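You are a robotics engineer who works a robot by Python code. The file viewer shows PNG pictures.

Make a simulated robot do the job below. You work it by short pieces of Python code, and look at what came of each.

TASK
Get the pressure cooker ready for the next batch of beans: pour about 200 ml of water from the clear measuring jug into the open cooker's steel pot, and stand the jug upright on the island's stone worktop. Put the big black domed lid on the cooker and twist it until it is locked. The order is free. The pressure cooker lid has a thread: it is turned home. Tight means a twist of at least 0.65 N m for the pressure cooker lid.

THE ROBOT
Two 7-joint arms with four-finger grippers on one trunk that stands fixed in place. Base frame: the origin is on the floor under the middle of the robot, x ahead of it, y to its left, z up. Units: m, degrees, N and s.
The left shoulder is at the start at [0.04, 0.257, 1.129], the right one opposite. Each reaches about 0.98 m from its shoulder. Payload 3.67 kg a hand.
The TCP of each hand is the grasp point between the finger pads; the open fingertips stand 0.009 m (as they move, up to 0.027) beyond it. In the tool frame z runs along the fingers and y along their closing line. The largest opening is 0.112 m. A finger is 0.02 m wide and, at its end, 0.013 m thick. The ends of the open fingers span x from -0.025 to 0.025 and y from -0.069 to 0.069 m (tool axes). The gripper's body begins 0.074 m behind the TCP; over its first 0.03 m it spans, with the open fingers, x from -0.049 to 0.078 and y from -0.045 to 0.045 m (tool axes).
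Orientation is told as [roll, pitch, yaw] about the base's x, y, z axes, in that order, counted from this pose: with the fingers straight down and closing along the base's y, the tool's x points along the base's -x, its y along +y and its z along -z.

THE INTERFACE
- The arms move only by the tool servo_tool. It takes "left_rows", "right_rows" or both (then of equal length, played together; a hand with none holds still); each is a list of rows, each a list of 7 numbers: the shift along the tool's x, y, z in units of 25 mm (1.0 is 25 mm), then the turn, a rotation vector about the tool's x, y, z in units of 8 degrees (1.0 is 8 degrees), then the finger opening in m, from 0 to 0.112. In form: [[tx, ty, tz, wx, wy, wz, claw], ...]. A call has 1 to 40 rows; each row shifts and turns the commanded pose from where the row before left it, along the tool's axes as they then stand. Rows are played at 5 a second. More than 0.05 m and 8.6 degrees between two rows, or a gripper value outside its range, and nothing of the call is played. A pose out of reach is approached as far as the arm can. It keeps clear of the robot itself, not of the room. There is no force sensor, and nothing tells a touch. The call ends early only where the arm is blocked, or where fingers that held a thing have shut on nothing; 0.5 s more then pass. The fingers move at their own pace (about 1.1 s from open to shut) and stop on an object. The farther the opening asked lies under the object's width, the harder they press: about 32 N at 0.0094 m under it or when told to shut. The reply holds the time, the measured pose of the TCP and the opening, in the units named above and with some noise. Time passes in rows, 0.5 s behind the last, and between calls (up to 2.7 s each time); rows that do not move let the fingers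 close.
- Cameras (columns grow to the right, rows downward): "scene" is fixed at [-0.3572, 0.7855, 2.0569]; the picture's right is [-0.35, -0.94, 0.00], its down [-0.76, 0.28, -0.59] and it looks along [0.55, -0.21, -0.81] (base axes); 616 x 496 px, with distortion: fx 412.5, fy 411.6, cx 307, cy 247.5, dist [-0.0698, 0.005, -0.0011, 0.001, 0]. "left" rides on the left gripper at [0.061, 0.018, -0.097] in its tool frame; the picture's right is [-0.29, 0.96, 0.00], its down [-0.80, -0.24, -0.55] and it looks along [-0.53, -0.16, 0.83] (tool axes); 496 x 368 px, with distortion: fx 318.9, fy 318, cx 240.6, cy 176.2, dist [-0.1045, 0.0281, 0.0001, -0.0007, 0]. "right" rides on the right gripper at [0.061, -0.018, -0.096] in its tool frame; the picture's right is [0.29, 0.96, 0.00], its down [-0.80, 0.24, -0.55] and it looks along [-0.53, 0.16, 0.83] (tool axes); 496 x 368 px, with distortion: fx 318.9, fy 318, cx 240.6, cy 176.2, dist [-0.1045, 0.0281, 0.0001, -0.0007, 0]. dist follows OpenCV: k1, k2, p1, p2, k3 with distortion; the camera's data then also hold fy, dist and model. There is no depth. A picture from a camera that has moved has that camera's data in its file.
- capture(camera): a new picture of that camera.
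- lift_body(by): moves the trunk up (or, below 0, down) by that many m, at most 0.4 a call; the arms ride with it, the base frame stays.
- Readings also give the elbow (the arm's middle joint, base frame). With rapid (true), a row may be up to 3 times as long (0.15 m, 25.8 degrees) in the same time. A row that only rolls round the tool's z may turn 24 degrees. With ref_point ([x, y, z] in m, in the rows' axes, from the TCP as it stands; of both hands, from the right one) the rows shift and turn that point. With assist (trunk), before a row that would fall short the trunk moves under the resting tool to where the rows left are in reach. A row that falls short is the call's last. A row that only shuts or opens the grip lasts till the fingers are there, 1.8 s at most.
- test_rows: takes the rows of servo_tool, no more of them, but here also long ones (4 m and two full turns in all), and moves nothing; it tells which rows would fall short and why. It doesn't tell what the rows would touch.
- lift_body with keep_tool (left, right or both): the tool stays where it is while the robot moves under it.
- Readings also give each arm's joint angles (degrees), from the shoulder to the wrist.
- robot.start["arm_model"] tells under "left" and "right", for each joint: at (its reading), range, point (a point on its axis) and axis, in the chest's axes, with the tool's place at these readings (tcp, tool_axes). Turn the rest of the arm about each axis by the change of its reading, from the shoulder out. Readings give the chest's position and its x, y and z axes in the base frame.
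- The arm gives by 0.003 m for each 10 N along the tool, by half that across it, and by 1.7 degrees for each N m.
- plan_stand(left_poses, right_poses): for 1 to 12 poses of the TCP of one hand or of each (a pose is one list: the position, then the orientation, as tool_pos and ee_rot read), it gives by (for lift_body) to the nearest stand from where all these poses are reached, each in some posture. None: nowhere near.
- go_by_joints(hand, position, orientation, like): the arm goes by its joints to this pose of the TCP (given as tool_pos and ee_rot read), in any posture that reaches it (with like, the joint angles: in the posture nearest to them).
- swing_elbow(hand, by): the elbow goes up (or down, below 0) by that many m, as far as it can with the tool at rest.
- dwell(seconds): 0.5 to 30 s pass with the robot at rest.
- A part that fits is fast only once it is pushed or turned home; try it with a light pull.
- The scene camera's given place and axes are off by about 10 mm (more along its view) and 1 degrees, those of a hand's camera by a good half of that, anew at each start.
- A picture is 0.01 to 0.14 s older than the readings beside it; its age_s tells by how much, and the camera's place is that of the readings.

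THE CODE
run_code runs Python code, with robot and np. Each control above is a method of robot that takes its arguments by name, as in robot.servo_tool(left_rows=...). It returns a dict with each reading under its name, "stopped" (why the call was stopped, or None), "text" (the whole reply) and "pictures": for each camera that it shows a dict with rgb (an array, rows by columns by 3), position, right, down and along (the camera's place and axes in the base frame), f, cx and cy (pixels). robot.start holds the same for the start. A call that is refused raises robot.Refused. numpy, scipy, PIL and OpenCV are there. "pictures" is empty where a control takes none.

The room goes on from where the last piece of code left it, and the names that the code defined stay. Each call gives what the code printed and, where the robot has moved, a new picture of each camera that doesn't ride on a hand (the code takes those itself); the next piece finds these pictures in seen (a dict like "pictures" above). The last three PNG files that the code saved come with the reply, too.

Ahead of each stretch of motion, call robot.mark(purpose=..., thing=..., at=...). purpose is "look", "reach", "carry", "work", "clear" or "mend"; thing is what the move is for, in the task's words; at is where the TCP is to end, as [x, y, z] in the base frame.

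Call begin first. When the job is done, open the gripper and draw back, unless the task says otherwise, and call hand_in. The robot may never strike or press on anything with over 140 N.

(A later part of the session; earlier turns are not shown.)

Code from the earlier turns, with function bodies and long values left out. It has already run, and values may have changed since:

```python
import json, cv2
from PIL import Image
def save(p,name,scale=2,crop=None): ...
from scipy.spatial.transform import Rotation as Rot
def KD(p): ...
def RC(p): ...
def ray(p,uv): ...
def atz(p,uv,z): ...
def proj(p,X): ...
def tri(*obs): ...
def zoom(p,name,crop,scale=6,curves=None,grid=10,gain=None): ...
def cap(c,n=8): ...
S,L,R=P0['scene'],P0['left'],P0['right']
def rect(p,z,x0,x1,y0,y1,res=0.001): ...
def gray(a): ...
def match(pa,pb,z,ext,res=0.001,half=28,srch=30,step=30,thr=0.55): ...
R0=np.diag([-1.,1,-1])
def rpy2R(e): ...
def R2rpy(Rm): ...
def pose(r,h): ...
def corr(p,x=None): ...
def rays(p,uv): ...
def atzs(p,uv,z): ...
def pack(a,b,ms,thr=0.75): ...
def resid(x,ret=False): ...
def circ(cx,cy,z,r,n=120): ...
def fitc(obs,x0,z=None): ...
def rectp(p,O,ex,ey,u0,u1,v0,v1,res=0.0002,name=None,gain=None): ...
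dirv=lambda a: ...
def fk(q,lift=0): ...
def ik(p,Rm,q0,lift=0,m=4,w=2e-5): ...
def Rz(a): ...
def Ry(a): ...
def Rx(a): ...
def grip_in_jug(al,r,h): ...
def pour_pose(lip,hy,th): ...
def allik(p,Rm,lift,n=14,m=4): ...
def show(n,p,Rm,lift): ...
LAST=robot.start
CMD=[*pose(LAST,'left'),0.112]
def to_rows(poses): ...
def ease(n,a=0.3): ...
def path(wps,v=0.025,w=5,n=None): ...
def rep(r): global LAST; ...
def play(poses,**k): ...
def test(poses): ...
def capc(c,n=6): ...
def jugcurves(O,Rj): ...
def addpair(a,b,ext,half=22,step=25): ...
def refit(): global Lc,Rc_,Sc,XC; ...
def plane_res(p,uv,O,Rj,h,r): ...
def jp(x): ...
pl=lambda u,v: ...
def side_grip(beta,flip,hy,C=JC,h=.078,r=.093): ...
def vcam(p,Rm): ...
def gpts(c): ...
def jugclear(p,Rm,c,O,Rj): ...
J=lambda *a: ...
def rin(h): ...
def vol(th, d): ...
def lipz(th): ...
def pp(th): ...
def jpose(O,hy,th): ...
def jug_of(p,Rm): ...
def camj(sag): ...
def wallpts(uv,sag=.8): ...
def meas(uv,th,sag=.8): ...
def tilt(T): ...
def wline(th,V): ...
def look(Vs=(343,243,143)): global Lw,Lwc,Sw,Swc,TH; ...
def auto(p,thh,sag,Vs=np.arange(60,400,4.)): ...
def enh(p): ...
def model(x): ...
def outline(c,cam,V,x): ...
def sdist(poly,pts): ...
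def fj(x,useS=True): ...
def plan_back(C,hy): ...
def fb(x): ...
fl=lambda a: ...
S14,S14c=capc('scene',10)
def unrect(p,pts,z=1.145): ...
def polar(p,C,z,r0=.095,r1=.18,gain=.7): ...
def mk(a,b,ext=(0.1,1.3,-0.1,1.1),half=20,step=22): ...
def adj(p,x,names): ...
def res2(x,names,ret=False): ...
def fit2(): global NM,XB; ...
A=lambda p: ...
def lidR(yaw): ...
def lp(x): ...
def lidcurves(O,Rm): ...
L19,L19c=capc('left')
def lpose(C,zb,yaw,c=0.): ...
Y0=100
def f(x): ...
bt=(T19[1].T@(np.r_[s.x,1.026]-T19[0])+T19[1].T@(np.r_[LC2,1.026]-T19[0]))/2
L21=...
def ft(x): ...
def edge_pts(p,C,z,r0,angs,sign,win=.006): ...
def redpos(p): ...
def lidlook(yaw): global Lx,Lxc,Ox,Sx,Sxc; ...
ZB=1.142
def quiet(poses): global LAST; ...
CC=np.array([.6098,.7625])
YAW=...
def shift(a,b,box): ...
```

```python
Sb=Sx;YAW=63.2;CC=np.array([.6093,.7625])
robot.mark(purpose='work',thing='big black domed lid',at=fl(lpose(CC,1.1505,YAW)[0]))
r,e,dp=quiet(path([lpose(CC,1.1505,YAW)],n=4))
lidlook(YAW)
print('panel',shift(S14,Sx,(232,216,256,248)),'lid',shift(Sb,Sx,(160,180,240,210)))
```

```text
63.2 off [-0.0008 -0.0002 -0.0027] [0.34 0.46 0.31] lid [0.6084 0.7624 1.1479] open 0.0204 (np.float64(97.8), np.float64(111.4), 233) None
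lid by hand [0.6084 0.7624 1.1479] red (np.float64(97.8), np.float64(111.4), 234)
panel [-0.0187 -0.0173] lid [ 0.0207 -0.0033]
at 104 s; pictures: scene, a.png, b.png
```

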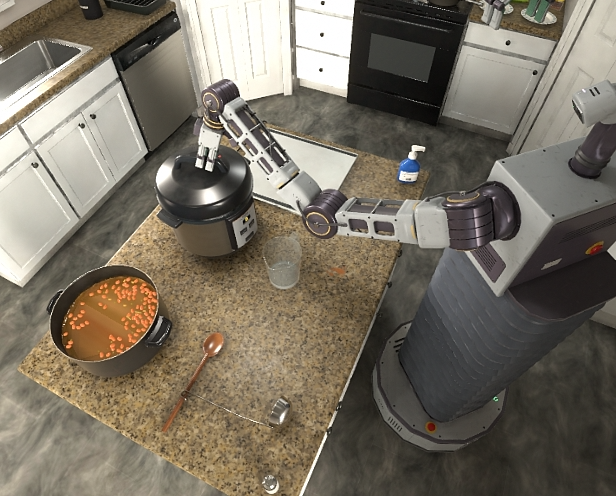

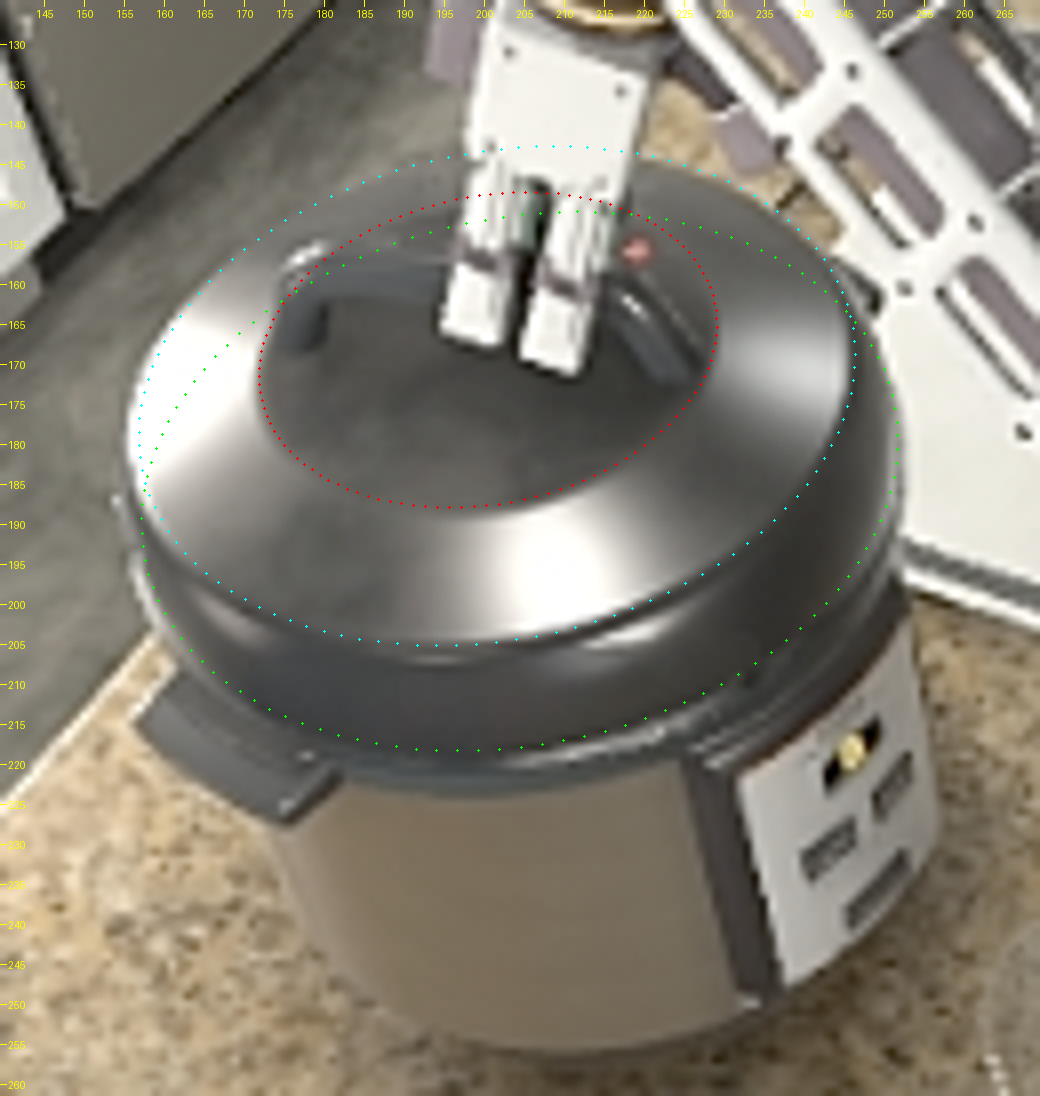

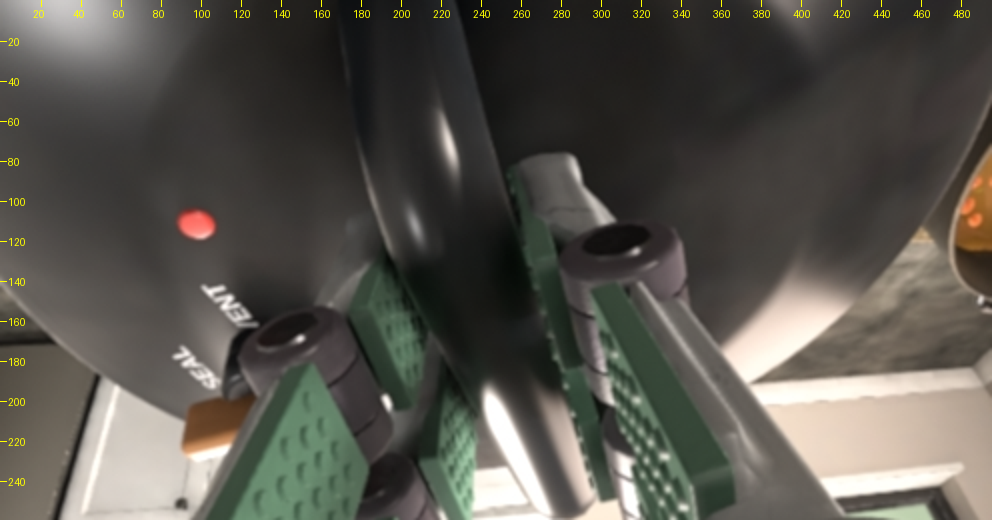

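```python
p1,R1,_=lpose(CC,1.146,YAW)
sv=list(CMD);CMD[:]=[p1,R1,.04]
end=p1+[0,0,.11]-0.13*dirv(YAW)
ps=[(p1,R1,.04),(p1,R1,.04),(p1,R1,.04)]+path([(p1-0.055*R1[:,2],R1,.045),(end,Rz(YAW-8)@Ry(-45)@R0,.10)],v=.02)
CMD[:]=sv
t=test(ps)
if 'every row' in t:
    robot.mark(purpose='clear',thing='big black domed lid',at=fl(end))
    r=play(ps)
    Se,Sec=capc('scene',10);Le,Lec=capc('left')
    print('panel',shift(S14,Se,(232,216,256,248)),'handle end',shift(Sb,Se,(170,150,192,172)))
    zoom(Sec,'a.png',(140,115,370,305),5,grid=20)
    zoom(Lec,'b.png',(0,0,496,368),2,grid=20)
    Image.fromarray(np.clip(abs(Se['rgb'].astype(int)-S['rgb'])*3,0,255).astype(np.uint8)).resize((1232,992)).save('c.png')
```

```text
15 every row is in reach
t 108.4 stopped None pos [0.5392 0.6222 1.3701] rot [0.1, -45.3, 55.0] open 0.1011 q [35.3, 42.5, 12.5, 109.7, 6.0, -115.1, 31.8] elbow [0.2123, 0.498, 1.2037] trunk [-0.512, 0.002]
  off from command [-0.0004 -0.0023  0.003 ] [ 0.29 -0.11 -0.13]
panel [ 0.0013 -0.0093] handle end [-0.0062  0.002 ]
at 108 s; pictures: scene, a.png, b.png, c.png
```

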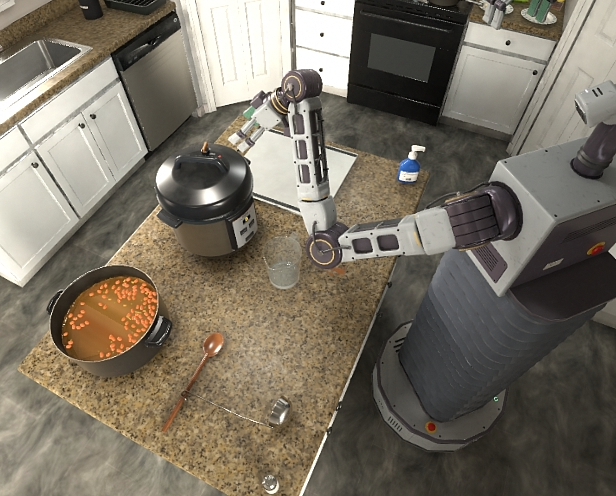

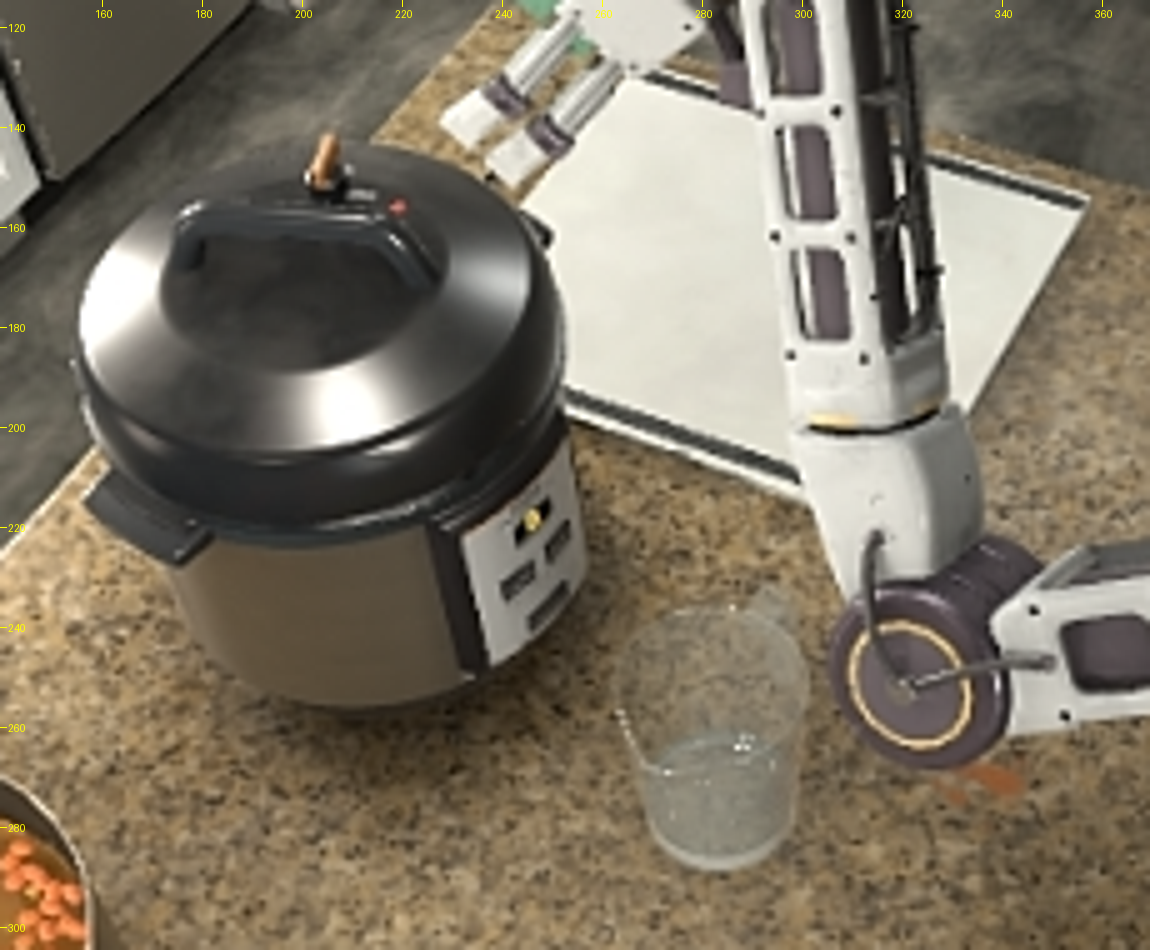

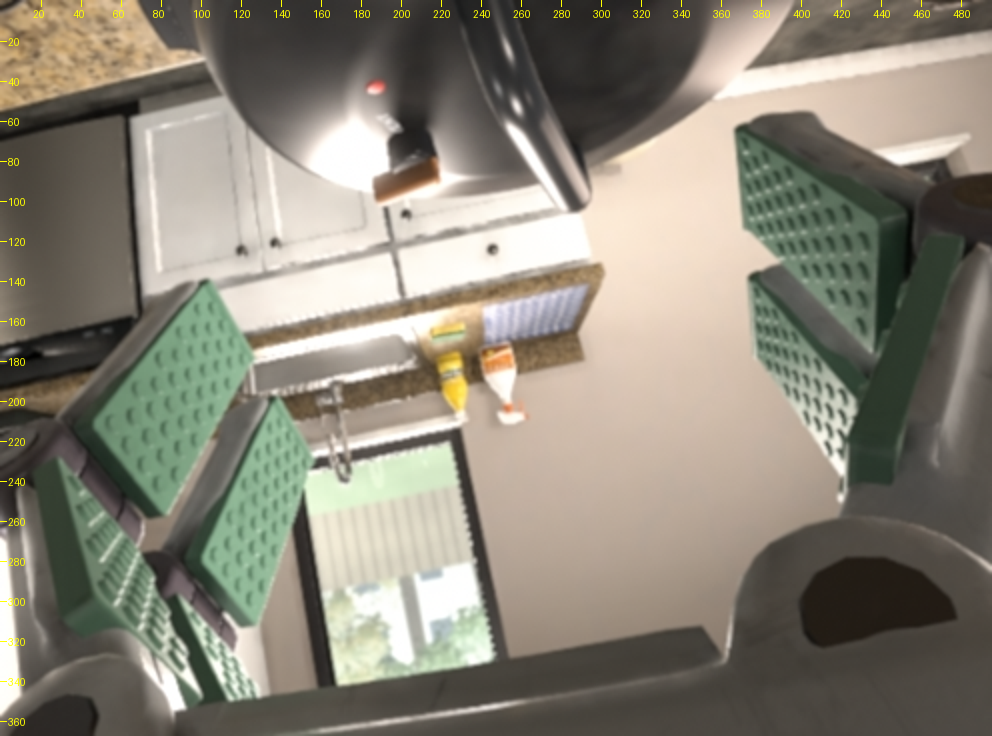

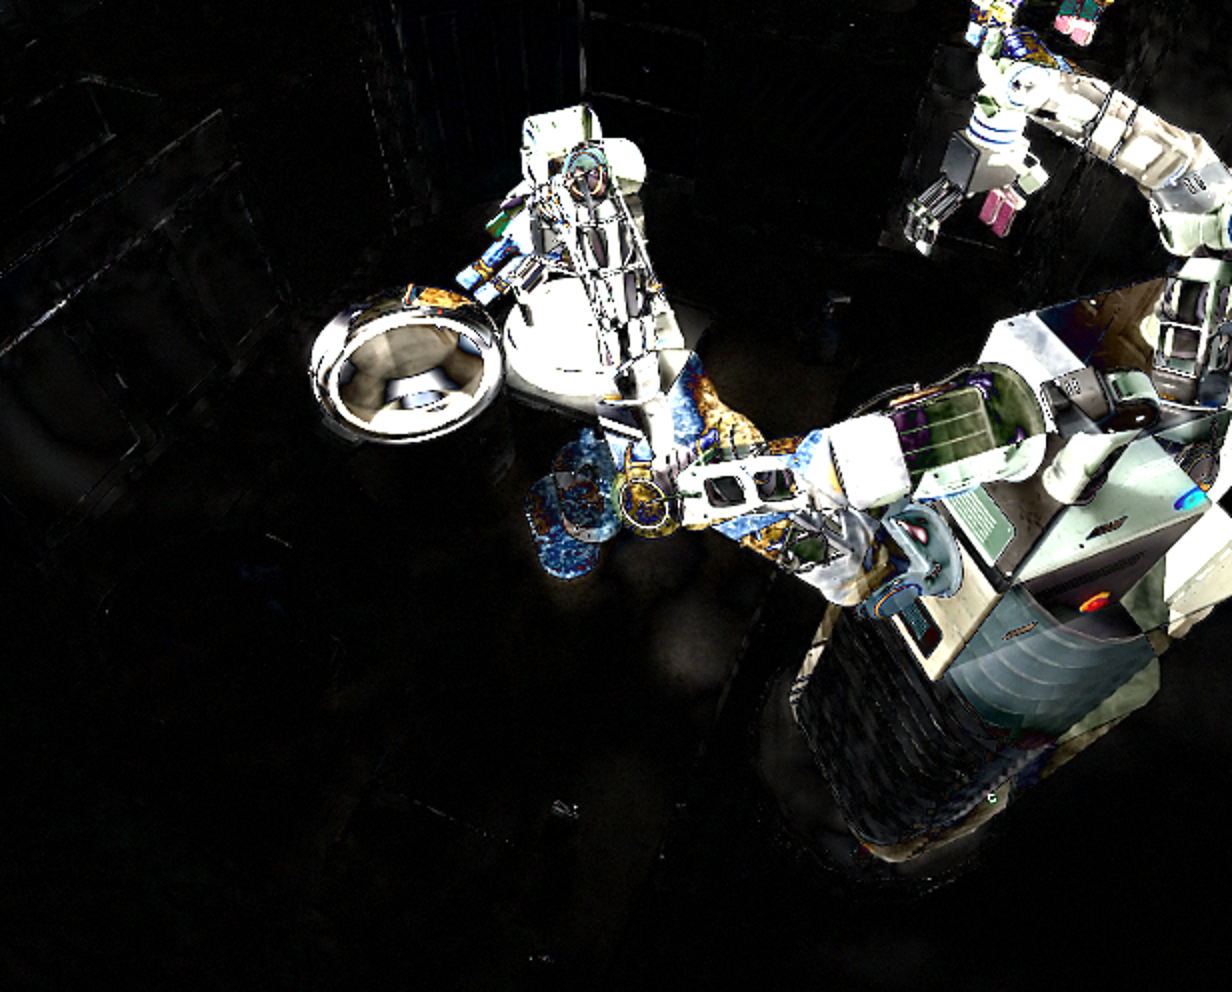

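Request:
hand_in()

```text
Handed in.
```

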